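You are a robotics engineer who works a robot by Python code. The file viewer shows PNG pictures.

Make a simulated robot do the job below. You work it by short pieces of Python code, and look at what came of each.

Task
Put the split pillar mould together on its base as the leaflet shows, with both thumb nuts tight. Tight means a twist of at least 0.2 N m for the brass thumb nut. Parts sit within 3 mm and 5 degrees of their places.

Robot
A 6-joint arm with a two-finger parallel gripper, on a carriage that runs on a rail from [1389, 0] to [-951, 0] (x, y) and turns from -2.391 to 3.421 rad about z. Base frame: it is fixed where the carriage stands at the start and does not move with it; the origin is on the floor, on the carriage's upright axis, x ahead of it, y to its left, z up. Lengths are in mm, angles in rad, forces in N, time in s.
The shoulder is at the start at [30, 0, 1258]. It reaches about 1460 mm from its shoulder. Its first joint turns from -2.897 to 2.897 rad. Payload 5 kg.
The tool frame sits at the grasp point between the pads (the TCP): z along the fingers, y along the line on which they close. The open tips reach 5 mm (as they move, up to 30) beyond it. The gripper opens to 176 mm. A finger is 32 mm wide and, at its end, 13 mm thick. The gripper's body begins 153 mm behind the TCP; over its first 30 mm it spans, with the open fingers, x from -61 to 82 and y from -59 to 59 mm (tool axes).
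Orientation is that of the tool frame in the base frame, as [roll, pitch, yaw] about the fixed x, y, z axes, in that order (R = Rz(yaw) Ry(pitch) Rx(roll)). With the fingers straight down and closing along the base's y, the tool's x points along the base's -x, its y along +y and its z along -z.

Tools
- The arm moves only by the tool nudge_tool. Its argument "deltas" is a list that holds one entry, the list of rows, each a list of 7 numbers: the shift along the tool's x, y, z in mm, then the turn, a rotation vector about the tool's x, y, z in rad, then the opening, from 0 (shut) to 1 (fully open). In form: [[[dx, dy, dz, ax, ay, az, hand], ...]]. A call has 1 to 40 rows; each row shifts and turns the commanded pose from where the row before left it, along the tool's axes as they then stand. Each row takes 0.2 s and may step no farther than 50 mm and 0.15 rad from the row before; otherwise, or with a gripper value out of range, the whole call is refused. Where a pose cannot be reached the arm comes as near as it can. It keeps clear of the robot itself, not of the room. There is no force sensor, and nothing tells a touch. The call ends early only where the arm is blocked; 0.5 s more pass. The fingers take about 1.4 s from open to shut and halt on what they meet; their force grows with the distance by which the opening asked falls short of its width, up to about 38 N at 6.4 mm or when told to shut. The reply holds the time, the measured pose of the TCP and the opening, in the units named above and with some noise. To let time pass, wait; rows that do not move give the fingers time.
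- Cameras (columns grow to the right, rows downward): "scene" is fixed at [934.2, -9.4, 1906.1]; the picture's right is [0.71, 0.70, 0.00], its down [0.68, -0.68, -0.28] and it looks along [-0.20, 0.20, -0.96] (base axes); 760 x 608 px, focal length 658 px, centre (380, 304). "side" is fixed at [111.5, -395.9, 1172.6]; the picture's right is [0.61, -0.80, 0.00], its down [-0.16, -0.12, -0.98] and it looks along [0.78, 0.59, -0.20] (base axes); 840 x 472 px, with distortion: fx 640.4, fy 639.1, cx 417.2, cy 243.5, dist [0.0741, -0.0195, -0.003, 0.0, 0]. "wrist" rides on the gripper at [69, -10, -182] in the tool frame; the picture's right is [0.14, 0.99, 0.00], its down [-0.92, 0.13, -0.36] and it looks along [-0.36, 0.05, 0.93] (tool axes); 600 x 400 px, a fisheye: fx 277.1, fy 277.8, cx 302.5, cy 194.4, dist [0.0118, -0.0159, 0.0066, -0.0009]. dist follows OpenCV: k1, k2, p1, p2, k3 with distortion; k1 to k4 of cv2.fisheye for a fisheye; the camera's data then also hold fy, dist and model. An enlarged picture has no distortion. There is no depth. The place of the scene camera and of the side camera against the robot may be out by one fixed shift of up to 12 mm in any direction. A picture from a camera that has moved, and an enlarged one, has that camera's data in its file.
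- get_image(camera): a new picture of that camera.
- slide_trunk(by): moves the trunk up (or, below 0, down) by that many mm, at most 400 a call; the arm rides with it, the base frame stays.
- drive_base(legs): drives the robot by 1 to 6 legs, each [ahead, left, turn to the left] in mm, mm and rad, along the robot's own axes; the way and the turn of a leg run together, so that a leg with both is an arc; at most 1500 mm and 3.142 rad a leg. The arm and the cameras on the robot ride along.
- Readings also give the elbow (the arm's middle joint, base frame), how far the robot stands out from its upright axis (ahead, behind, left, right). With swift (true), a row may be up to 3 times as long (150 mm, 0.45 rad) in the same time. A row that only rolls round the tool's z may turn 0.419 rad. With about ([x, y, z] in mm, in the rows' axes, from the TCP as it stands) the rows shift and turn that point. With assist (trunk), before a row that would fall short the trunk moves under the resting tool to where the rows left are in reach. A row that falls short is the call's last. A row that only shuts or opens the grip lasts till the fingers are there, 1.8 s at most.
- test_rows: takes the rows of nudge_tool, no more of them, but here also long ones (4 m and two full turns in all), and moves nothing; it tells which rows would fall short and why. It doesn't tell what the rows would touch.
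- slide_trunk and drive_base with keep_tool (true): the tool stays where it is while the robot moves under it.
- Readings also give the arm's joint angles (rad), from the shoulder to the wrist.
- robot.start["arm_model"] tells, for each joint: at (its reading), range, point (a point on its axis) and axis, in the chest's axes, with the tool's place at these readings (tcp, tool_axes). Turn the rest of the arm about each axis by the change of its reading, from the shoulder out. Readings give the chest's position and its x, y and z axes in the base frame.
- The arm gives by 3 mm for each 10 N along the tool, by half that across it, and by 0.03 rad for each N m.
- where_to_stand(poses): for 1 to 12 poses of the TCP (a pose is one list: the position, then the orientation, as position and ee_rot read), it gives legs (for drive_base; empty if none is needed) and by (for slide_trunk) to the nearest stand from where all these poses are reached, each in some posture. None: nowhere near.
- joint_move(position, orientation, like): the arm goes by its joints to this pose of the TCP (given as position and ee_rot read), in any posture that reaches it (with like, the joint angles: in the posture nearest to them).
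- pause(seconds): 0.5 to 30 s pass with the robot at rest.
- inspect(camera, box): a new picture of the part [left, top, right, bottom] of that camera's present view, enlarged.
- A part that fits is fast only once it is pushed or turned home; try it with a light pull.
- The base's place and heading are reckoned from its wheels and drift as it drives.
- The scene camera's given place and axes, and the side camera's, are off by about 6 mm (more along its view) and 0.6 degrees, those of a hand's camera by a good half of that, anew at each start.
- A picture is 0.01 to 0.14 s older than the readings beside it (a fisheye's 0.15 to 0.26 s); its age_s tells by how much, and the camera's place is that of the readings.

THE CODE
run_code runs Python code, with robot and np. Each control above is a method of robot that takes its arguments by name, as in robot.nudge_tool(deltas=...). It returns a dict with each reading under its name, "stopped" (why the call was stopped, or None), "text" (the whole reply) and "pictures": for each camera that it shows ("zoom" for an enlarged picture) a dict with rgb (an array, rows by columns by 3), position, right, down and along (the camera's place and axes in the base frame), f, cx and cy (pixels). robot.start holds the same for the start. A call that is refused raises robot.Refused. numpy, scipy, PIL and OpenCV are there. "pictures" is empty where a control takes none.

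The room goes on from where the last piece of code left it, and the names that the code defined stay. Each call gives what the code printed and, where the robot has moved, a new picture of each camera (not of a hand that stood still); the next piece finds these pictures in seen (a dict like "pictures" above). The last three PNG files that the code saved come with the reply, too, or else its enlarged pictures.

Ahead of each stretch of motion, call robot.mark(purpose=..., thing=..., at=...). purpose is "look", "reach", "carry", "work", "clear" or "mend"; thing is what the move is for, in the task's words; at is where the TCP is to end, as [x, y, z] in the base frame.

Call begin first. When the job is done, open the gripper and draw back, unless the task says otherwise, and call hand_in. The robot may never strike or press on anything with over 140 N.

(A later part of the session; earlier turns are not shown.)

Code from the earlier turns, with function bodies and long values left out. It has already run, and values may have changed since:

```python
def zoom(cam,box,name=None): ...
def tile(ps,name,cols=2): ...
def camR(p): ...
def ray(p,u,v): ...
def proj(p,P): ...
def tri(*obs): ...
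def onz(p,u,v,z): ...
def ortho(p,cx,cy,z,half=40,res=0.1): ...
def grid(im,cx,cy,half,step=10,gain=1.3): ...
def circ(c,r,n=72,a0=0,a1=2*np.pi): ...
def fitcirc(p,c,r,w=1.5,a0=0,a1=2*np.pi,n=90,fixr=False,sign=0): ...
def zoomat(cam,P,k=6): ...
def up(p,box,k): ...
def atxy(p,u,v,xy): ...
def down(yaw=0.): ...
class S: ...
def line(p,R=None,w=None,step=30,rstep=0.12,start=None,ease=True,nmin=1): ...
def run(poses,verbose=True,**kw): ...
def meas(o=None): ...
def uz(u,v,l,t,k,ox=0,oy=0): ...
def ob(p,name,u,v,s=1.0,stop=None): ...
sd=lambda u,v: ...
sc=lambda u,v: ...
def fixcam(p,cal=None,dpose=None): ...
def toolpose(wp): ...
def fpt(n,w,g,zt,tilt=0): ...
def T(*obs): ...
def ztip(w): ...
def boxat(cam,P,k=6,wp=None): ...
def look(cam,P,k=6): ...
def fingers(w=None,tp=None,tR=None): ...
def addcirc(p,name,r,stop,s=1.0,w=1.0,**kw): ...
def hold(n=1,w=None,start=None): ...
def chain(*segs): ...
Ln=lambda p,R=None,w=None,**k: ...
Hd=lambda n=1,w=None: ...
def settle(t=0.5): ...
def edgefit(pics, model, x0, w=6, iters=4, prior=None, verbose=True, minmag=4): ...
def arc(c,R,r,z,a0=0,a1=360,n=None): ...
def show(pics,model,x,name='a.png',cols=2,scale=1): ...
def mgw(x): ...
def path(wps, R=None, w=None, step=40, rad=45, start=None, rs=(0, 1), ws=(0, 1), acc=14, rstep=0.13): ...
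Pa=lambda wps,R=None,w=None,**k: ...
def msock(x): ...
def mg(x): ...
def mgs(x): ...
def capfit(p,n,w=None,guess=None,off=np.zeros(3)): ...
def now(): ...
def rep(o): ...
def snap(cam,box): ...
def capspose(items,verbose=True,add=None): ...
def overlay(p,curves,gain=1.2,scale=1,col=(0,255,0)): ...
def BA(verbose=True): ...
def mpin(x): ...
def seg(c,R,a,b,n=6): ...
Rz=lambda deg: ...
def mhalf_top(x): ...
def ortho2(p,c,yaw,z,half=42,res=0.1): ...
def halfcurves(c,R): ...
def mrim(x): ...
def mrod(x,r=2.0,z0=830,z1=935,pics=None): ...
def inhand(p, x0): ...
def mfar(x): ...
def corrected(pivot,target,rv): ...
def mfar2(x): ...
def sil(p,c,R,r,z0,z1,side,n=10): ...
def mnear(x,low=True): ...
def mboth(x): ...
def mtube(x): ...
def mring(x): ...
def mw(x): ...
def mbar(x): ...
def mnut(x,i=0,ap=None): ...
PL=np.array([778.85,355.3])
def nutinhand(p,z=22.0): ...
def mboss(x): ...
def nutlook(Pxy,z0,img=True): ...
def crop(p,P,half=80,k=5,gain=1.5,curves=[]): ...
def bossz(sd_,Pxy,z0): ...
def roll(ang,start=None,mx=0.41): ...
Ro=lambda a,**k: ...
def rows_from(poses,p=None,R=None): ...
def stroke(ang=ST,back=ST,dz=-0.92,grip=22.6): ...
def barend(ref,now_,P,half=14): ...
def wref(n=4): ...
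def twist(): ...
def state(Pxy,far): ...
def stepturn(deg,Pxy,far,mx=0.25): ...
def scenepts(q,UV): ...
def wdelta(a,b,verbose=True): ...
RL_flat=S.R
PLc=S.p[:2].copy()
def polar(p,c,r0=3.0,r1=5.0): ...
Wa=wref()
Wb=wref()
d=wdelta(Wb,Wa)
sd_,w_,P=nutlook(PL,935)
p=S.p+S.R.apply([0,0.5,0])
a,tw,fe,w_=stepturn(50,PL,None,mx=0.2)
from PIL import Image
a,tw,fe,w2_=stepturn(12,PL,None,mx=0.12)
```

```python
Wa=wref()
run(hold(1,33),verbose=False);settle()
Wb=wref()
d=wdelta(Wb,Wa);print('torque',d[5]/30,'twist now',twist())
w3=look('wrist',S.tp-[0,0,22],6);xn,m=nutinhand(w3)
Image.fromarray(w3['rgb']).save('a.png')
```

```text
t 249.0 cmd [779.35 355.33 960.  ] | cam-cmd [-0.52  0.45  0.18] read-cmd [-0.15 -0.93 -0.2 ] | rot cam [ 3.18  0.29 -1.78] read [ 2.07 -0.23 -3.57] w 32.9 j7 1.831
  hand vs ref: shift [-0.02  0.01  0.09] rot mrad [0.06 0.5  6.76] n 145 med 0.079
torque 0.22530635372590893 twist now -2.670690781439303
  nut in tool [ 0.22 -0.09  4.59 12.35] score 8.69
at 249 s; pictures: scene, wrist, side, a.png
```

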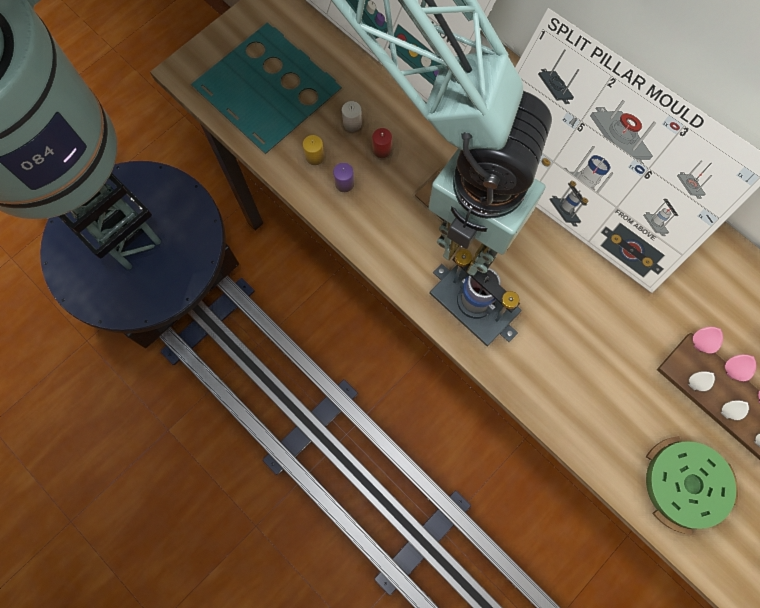

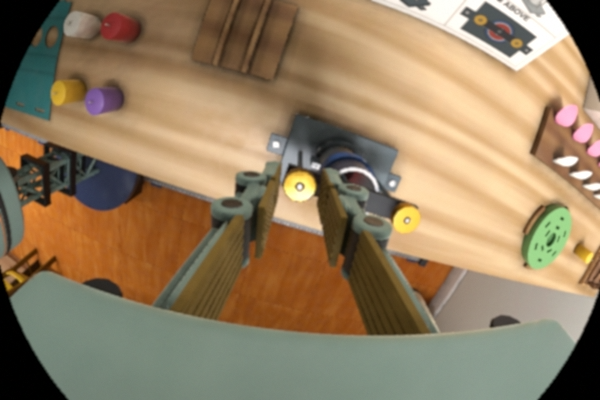

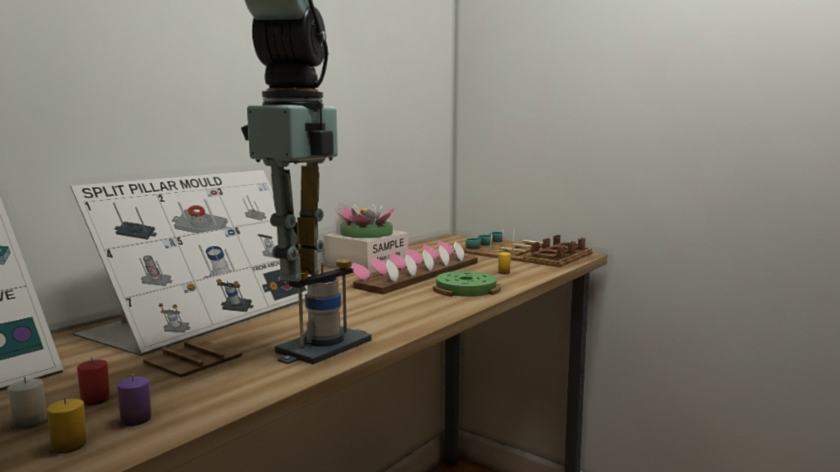

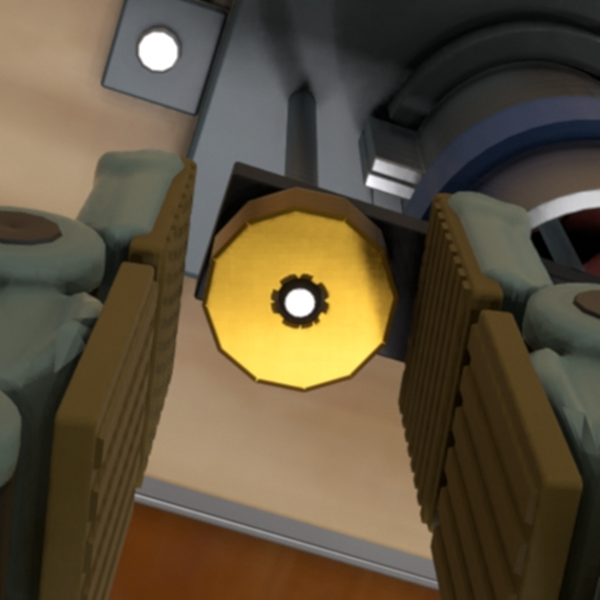

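```python
o=run(chain(Ro(np.radians(-17.7)),Hd(1,17.0)),verbose=True)
w4=look('wrist',S.tp-[0,0,22],6);xn,m=nutinhand(w4)
a,tw,fe,w5=stepturn(9,PL,None,mx=0.06)
Image.fromarray(w5['rgb']).save('a.png')
```

```text
t 250.1 cmd [779.35 355.33 960.  ] | cam-cmd [-0.07 -0.47 -1.23] read-cmd [-0.75 -0.73 -0.1 ] | rot cam [ 1.14 -0.82  3.74] read [2.37 1.94 3.51] w 24.8 j7 1.517
  nut in tool [-0.08 -0.02 22.78 12.4 ] score 8.58
t 252.2 cmd [779.35 355.33 960.  ] | cam-cmd [-0.05  0.56 -0.48] read-cmd [-0.85 -0.53  0.  ] | rot cam [-1.07  1.32  9.21] read [-0.24  3.72  7.59] w 25.4 j7 1.674
  nut in tool [-0.27 -0.02 20.01 12.4 ] score 8.53
  twist 8.4 far end [0. 0.] width 25.4
at 252 s; pictures: scene, wrist, side, a.png
```

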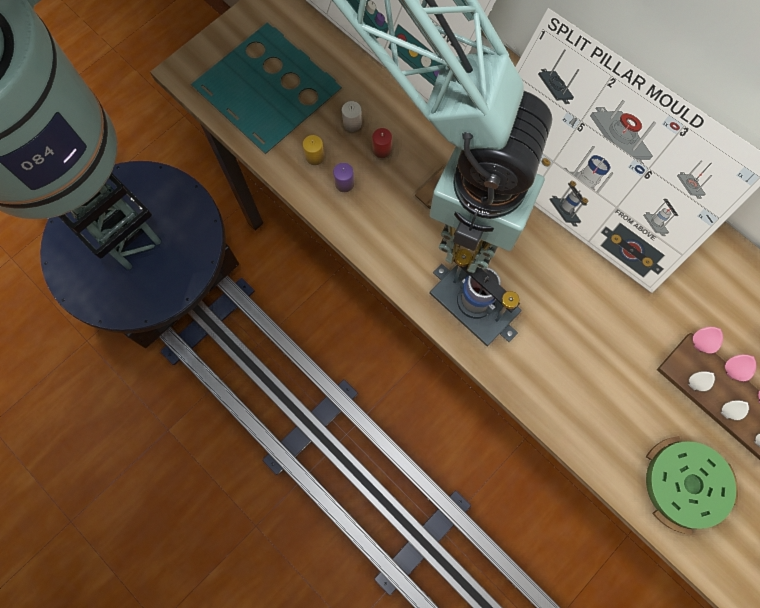

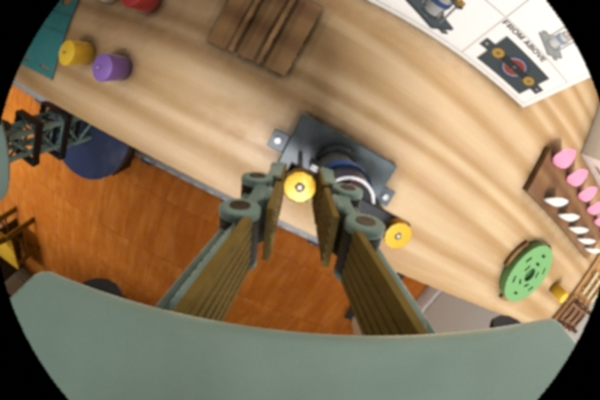

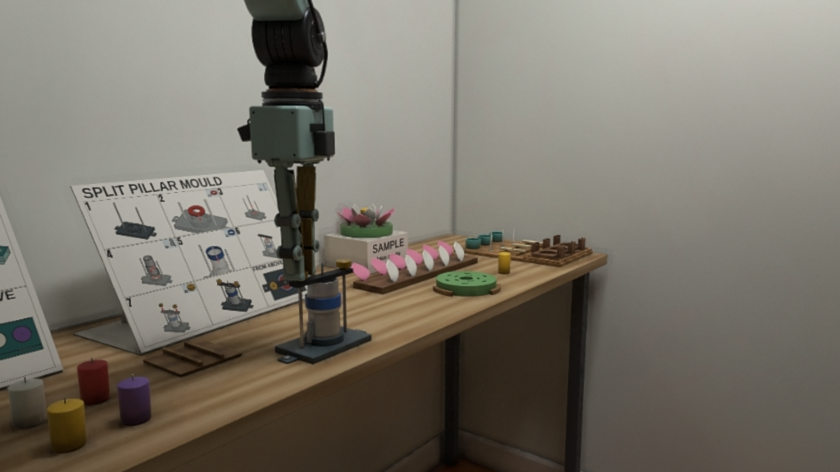

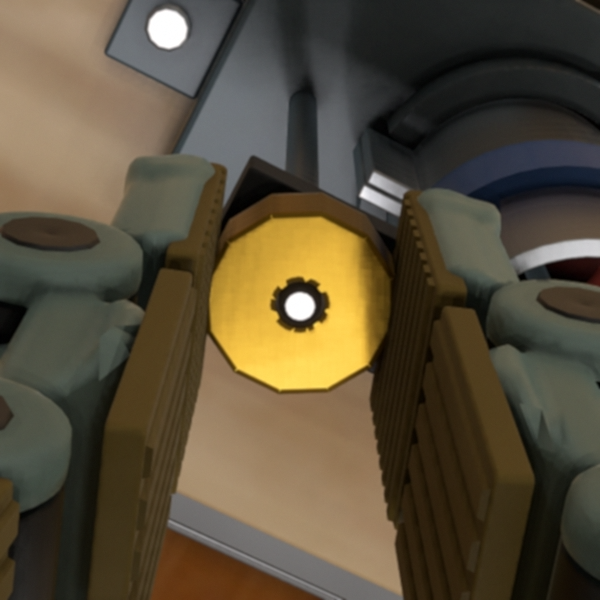

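```python
a,tw,fe,w6=stepturn(5,PL,None,mx=0.06)
Wa=wref()
print(a,tw)
```

```text
t 253.6 cmd [779.35 355.33 960.  ] | cam-cmd [ 0.47  0.59 -0.66] read-cmd [-0.25  0.37  0.2 ] | rot cam [-7.05  0.79 15.89] read [-4.99 -0.67 14.86] w 25.7 j7 1.765
  nut in tool [-0.62 -0.03 -5.95 12.47] score 7.4
  twist 15.4 far end [0. 0.] width 25.7
24.052987727545563 15.37401959556035
at 254 s; pictures: scene, wrist, side, 636_zoom.png
```

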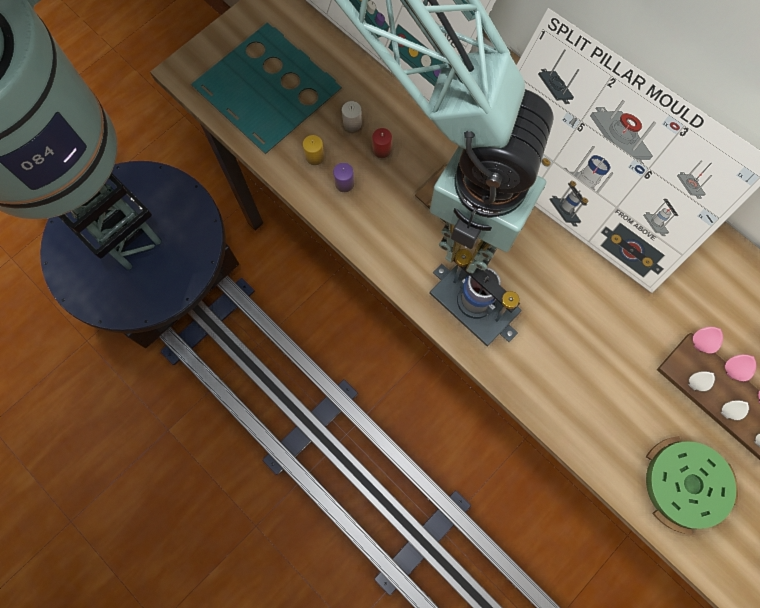

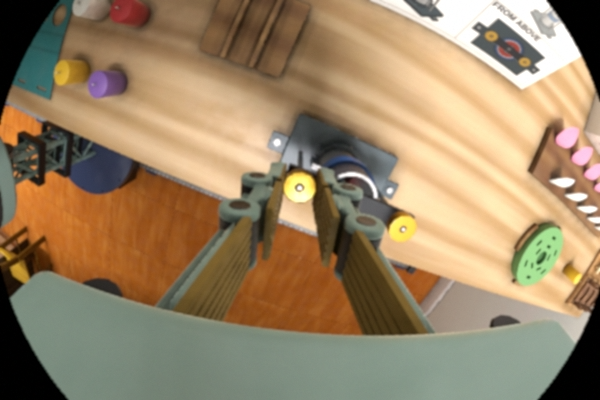

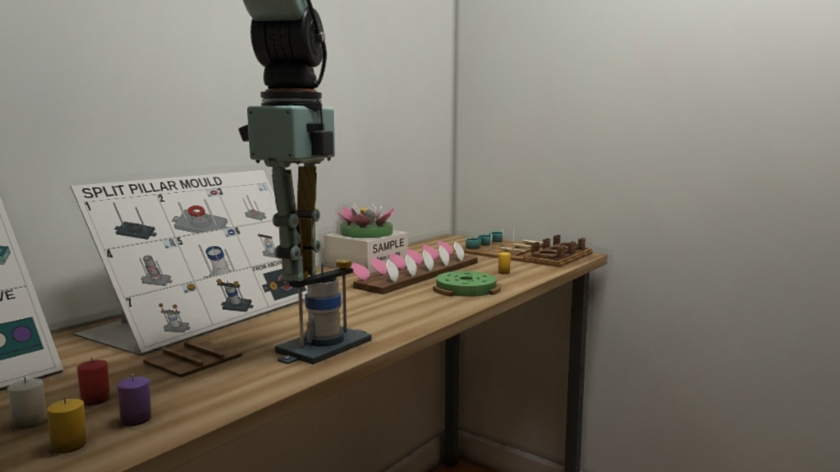

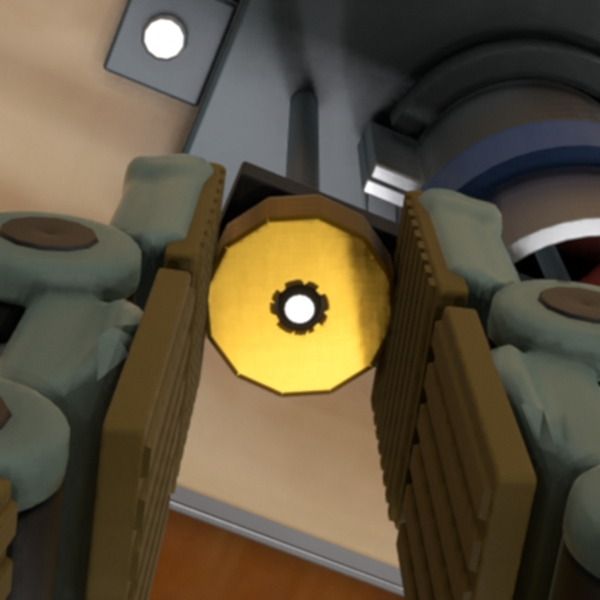

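```python
robot.mark(purpose='clear',thing='brass thumb nut',at=[779,355.2,960])
run(hold(1,37),verbose=False);settle()
Wb=wref()
d=wdelta(Wb,Wa);print('torque',d[5]/30,'twist now',twist())
w7=look('wrist',S.tp-[0,0,22],6);xn,m=nutinhand(w7)
sd=look('side',[829,356,905],6)
Image.fromarray(w7['rgb']).save('a.png');Image.fromarray(sd['rgb']).save('b.png')
```

```text
t 255.6 cmd [779.35 355.33 960.  ] | cam-cmd [-0.   -0.43  0.01] read-cmd [0.05 0.37 0.1 ] | rot cam [-1.6  -0.26  4.19] read [-0.14  0.57  2.86] w 36.5 j7 1.766
  hand vs ref: shift [-0.13 -0.01 -1.09] rot mrad [-4.79  0.08 12.78] n 157 med 0.102
torque 0.4260667106256805 twist now 3.524440216796276
  nut in tool [-0.34 -0.19 17.82 12.34] score 9.4
at 256 s; pictures: scene, wrist, side, a.png, b.png
```

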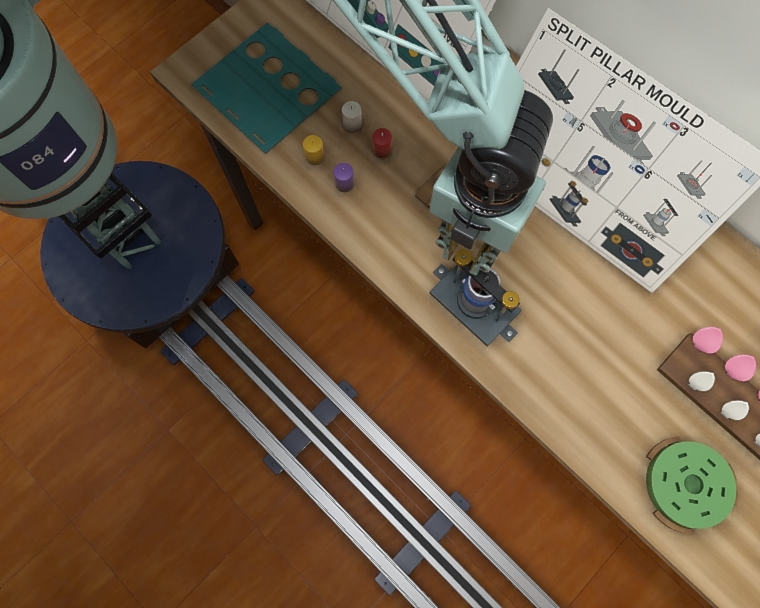

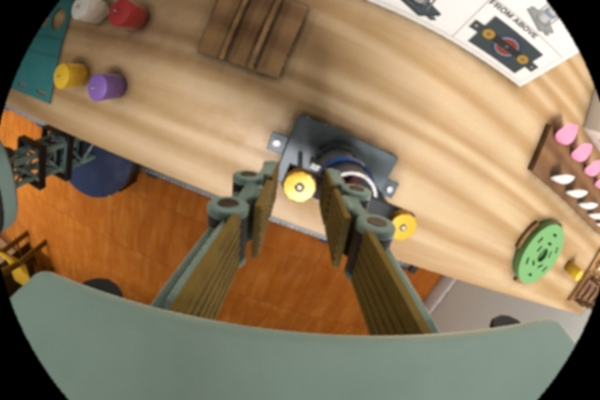

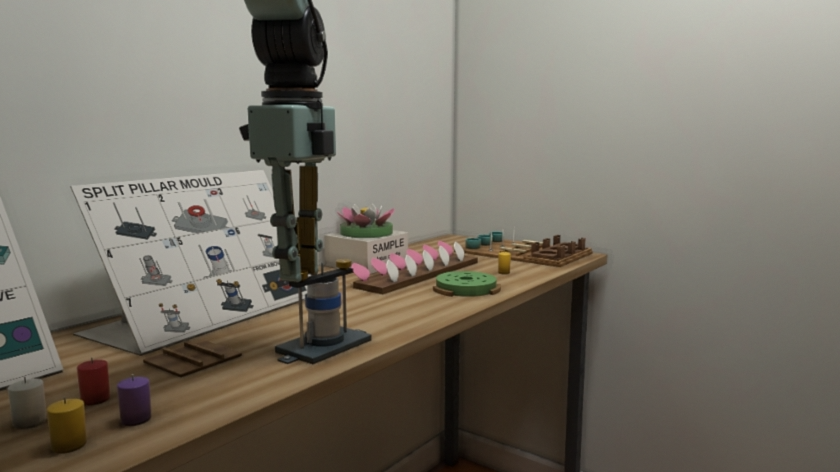

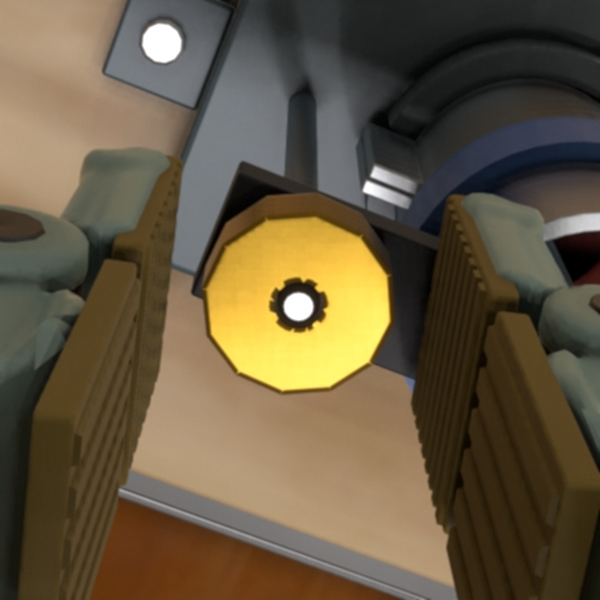

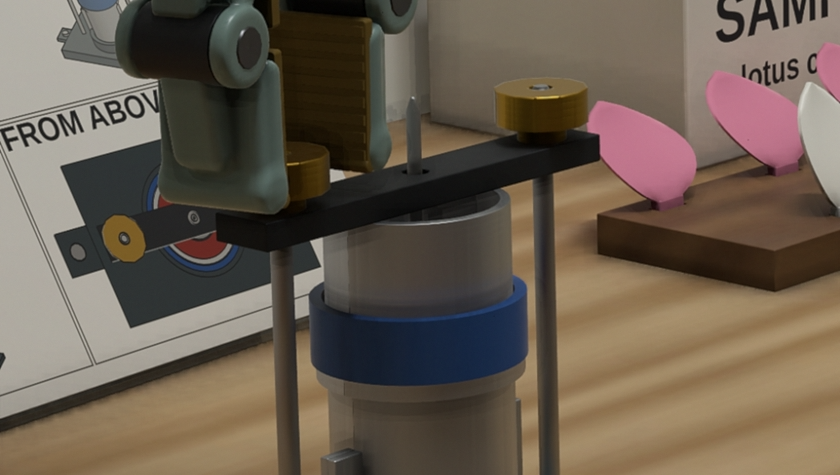

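```python
print(S.R.as_euler('xyz',degrees=True), S.last.keys())
print({k:S.last[k] for k in S.last if k not in('pictures','text')})
```

```text
[180.   0. 104.] dict_keys(['stopped', 'text', 'clock', 'position', 'ee_rot', 'width', 'joint angles', 'elbow', 'trunk travel left (down, up)', 'robot x, y, heading', 'stands out', 'chest position', 'chest axes', 'pictures'])
{'stopped': None, 'clock': 255.6, 'position': [779.4, 355.7, 960.1], 'ee_rot': [-3.141, 0.0, 1.818], 'width': 36.5, 'joint angles': [-0.443, 0.855, 0.0, 1.667, 0.0, 0.621, 1.766], 'elbow': [500.8, 225.2, 1649.3], 'trunk travel left (down, up)': [-225.0, 125.0], 'robot x, y, heading': [-1.4, 0.0, 0.002], 'stands out': [1619.0, 1181.0, 442.0, 247.0], 'chest position': [-0.0, 0.4, 1257.4], 'chest axes': [[1.0, 0.0, 0.0], [0.0, 1.0, 0.0], [0.0, 0.0, 1.0]]}
at 256 s; pictures: none, as the robot has not moved
```

```python
robot.mark(purpose='clear',thing='split pillar mould',at=[720,200,1090])
poses=path([[779.35,355.33,1045],[720,200,1090]],w=90,ws=(0.25,1),rad=40)
print(len(poses));print(robot.test_rows(deltas=[rows_from(poses)])['text'][:300])
o=run(poses);settle()
s1=look('side',[829,356,870],4.2);s2=look('scene',[829,356,880],6);s3=look('wrist',[829,356,880],5)
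Image.fromarray(s1['rgb']).save('a.png');Image.fromarray(s2['rgb']).save('b.png');Image.fromarray(s3['rgb']).save('c.png')
```

```text
10
every row is in reach
t 258.2 cmd [ 720.  200. 1090.] | cam-cmd [ 0.3  -0.02 -0.61] read-cmd [ 0.5 -1.5 -0.4] | rot cam [1.11 5.4  3.96] read [1.55 6.16 3.87] w 89.1 j7 1.597
t 258.7 cmd [ 720.  200. 1090.] | cam-cmd [ 0.14  0.13 -0.66] read-cmd [ 0.4 -1.4 -0.5] | rot cam [0.28 5.72 3.91] read [-0.39  5.67  3.86] w 89.1 j7 1.597
at 259 s; pictures: scene, wrist, side, a.png, b.png, c.png
```

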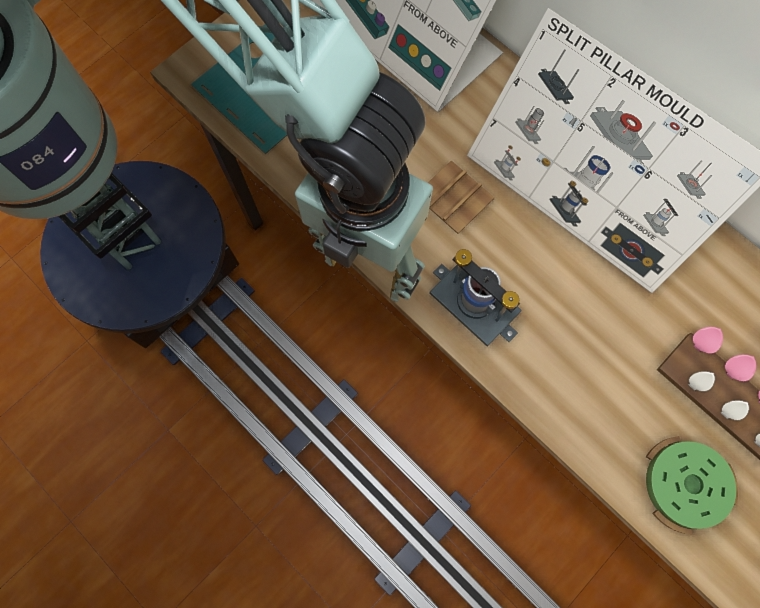

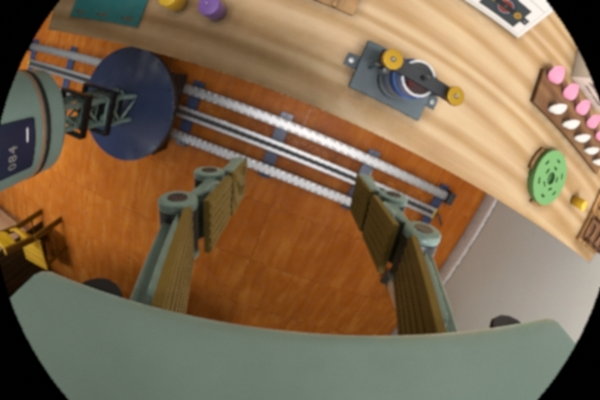

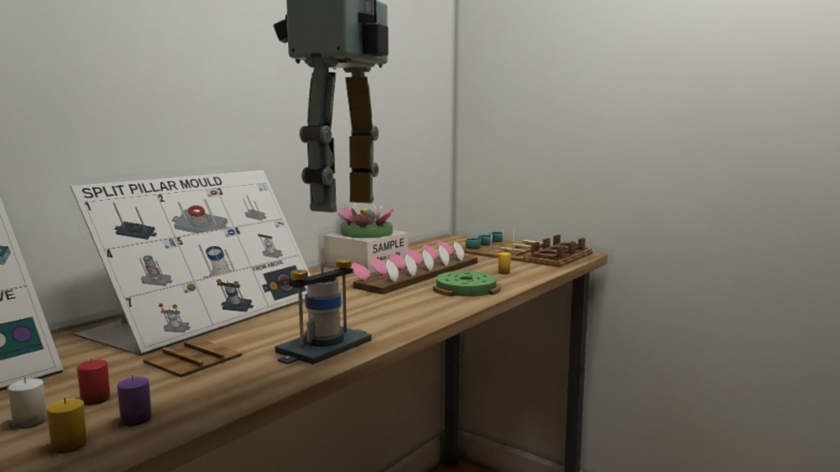

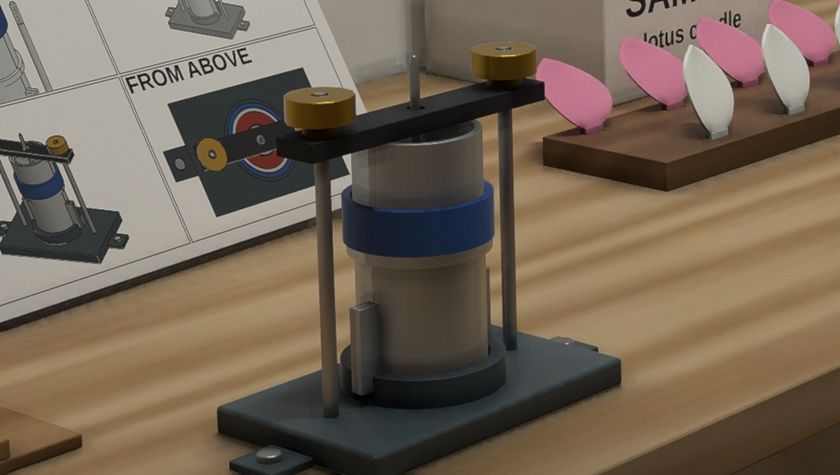

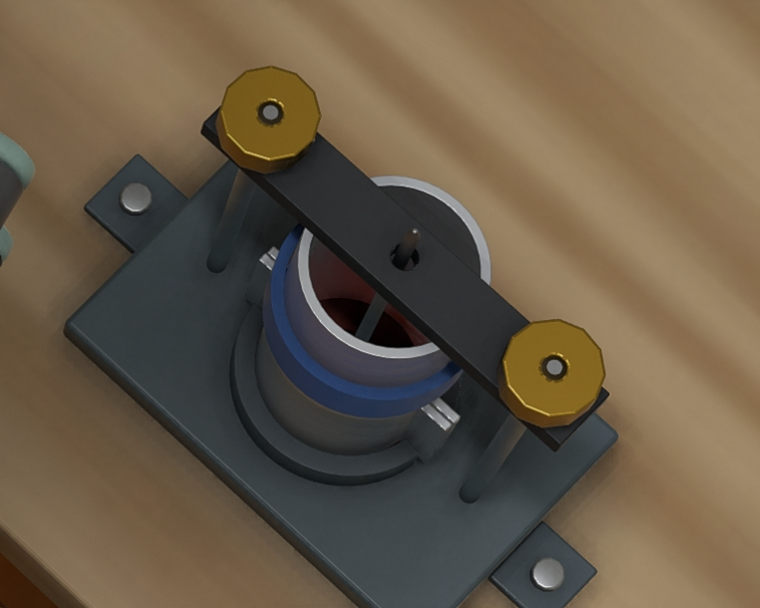

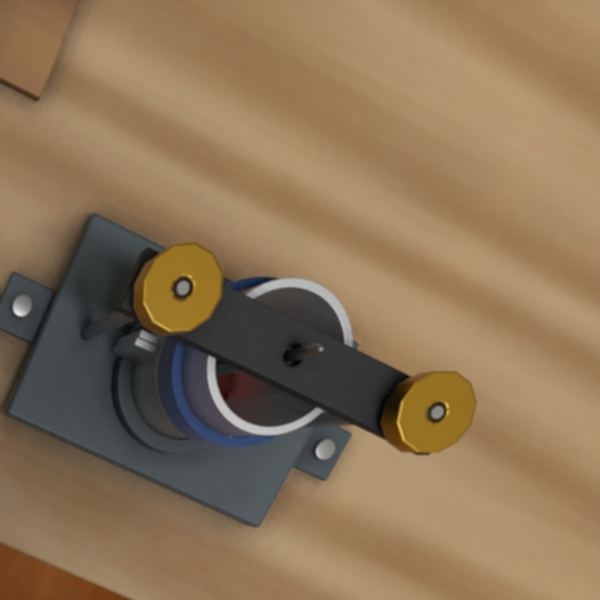

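```python
z=robot.inspect(camera='scene',box=[465,5,760,295])['pictures']['zoom']['rgb']
Image.fromarray(z).save('a.png')
a=robot.start['pictures']['side']['rgb'];b=robot.get_image(camera='side')['pictures']['side']['rgb']
Image.fromarray(np.vstack([a,b])).save('b.png')
a=robot.start['pictures']['scene']['rgb'];b=robot.get_image(camera='scene')['pictures']['scene']['rgb']
Image.fromarray(np.hstack([a,b])).save('c.png')
```

```text
at 259 s; pictures: a.png, b.png, c.png
```

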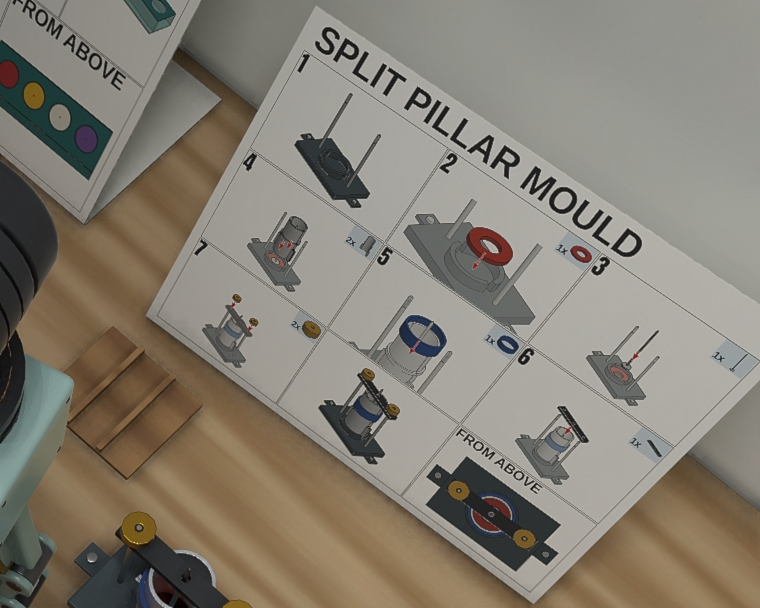

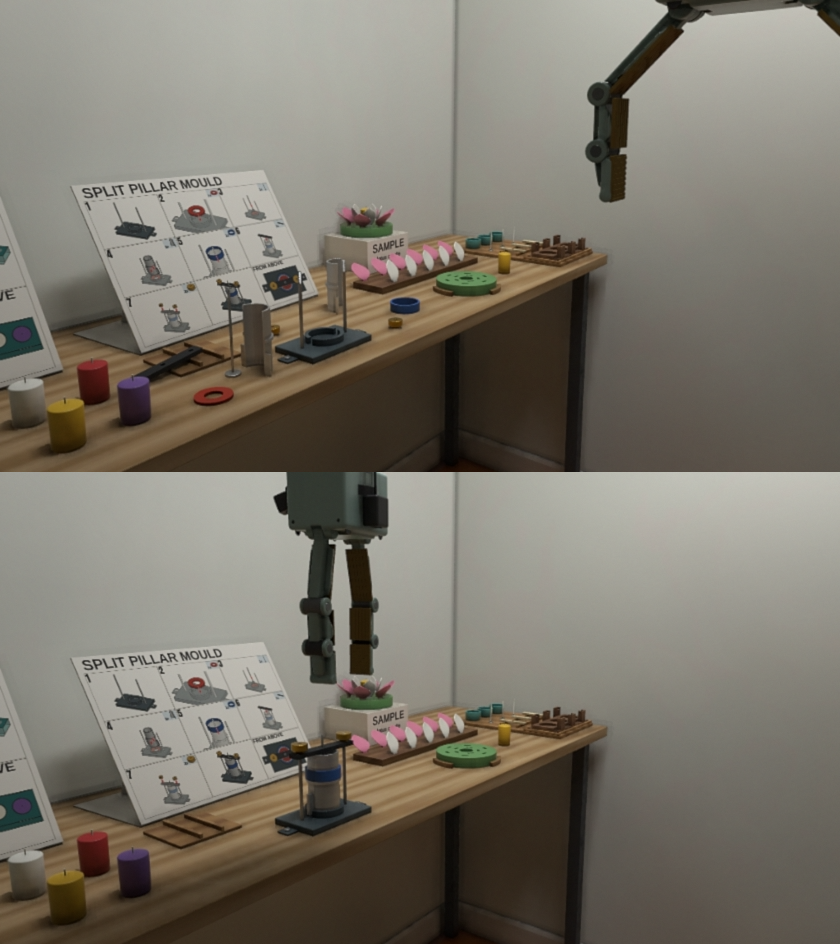

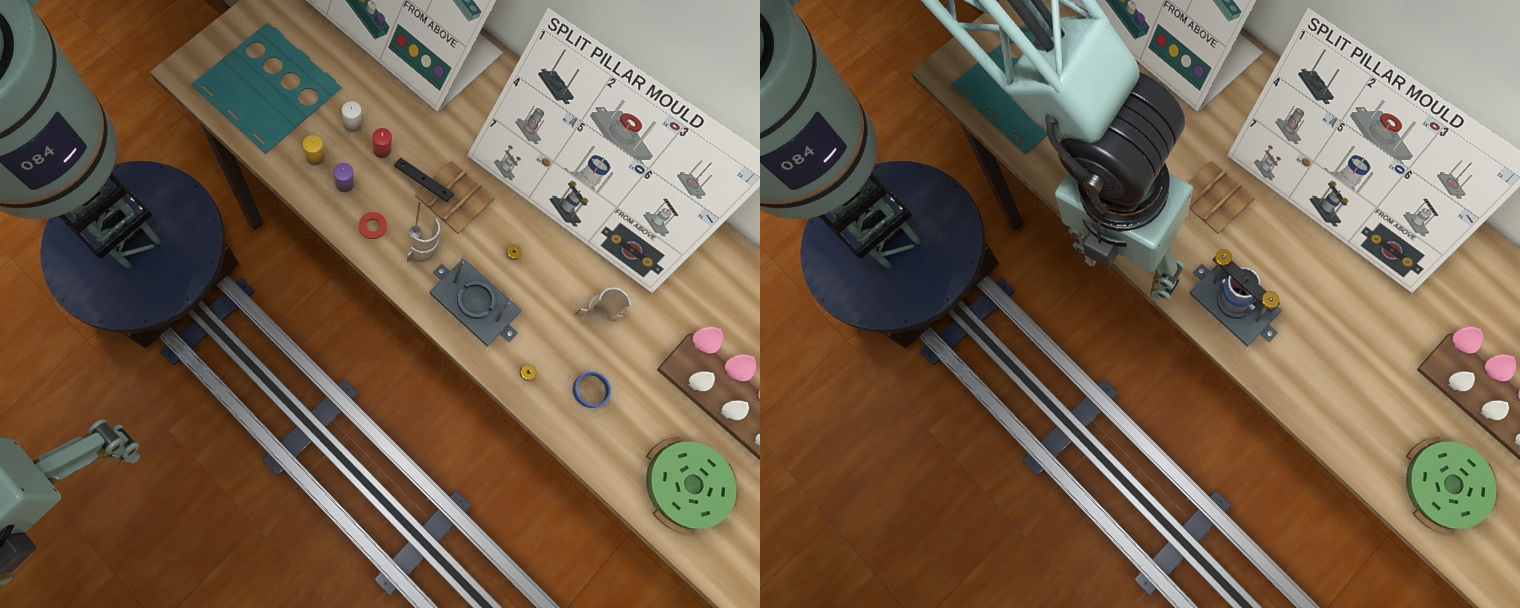

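Request:
hand_in()

```text
Handed in.
```

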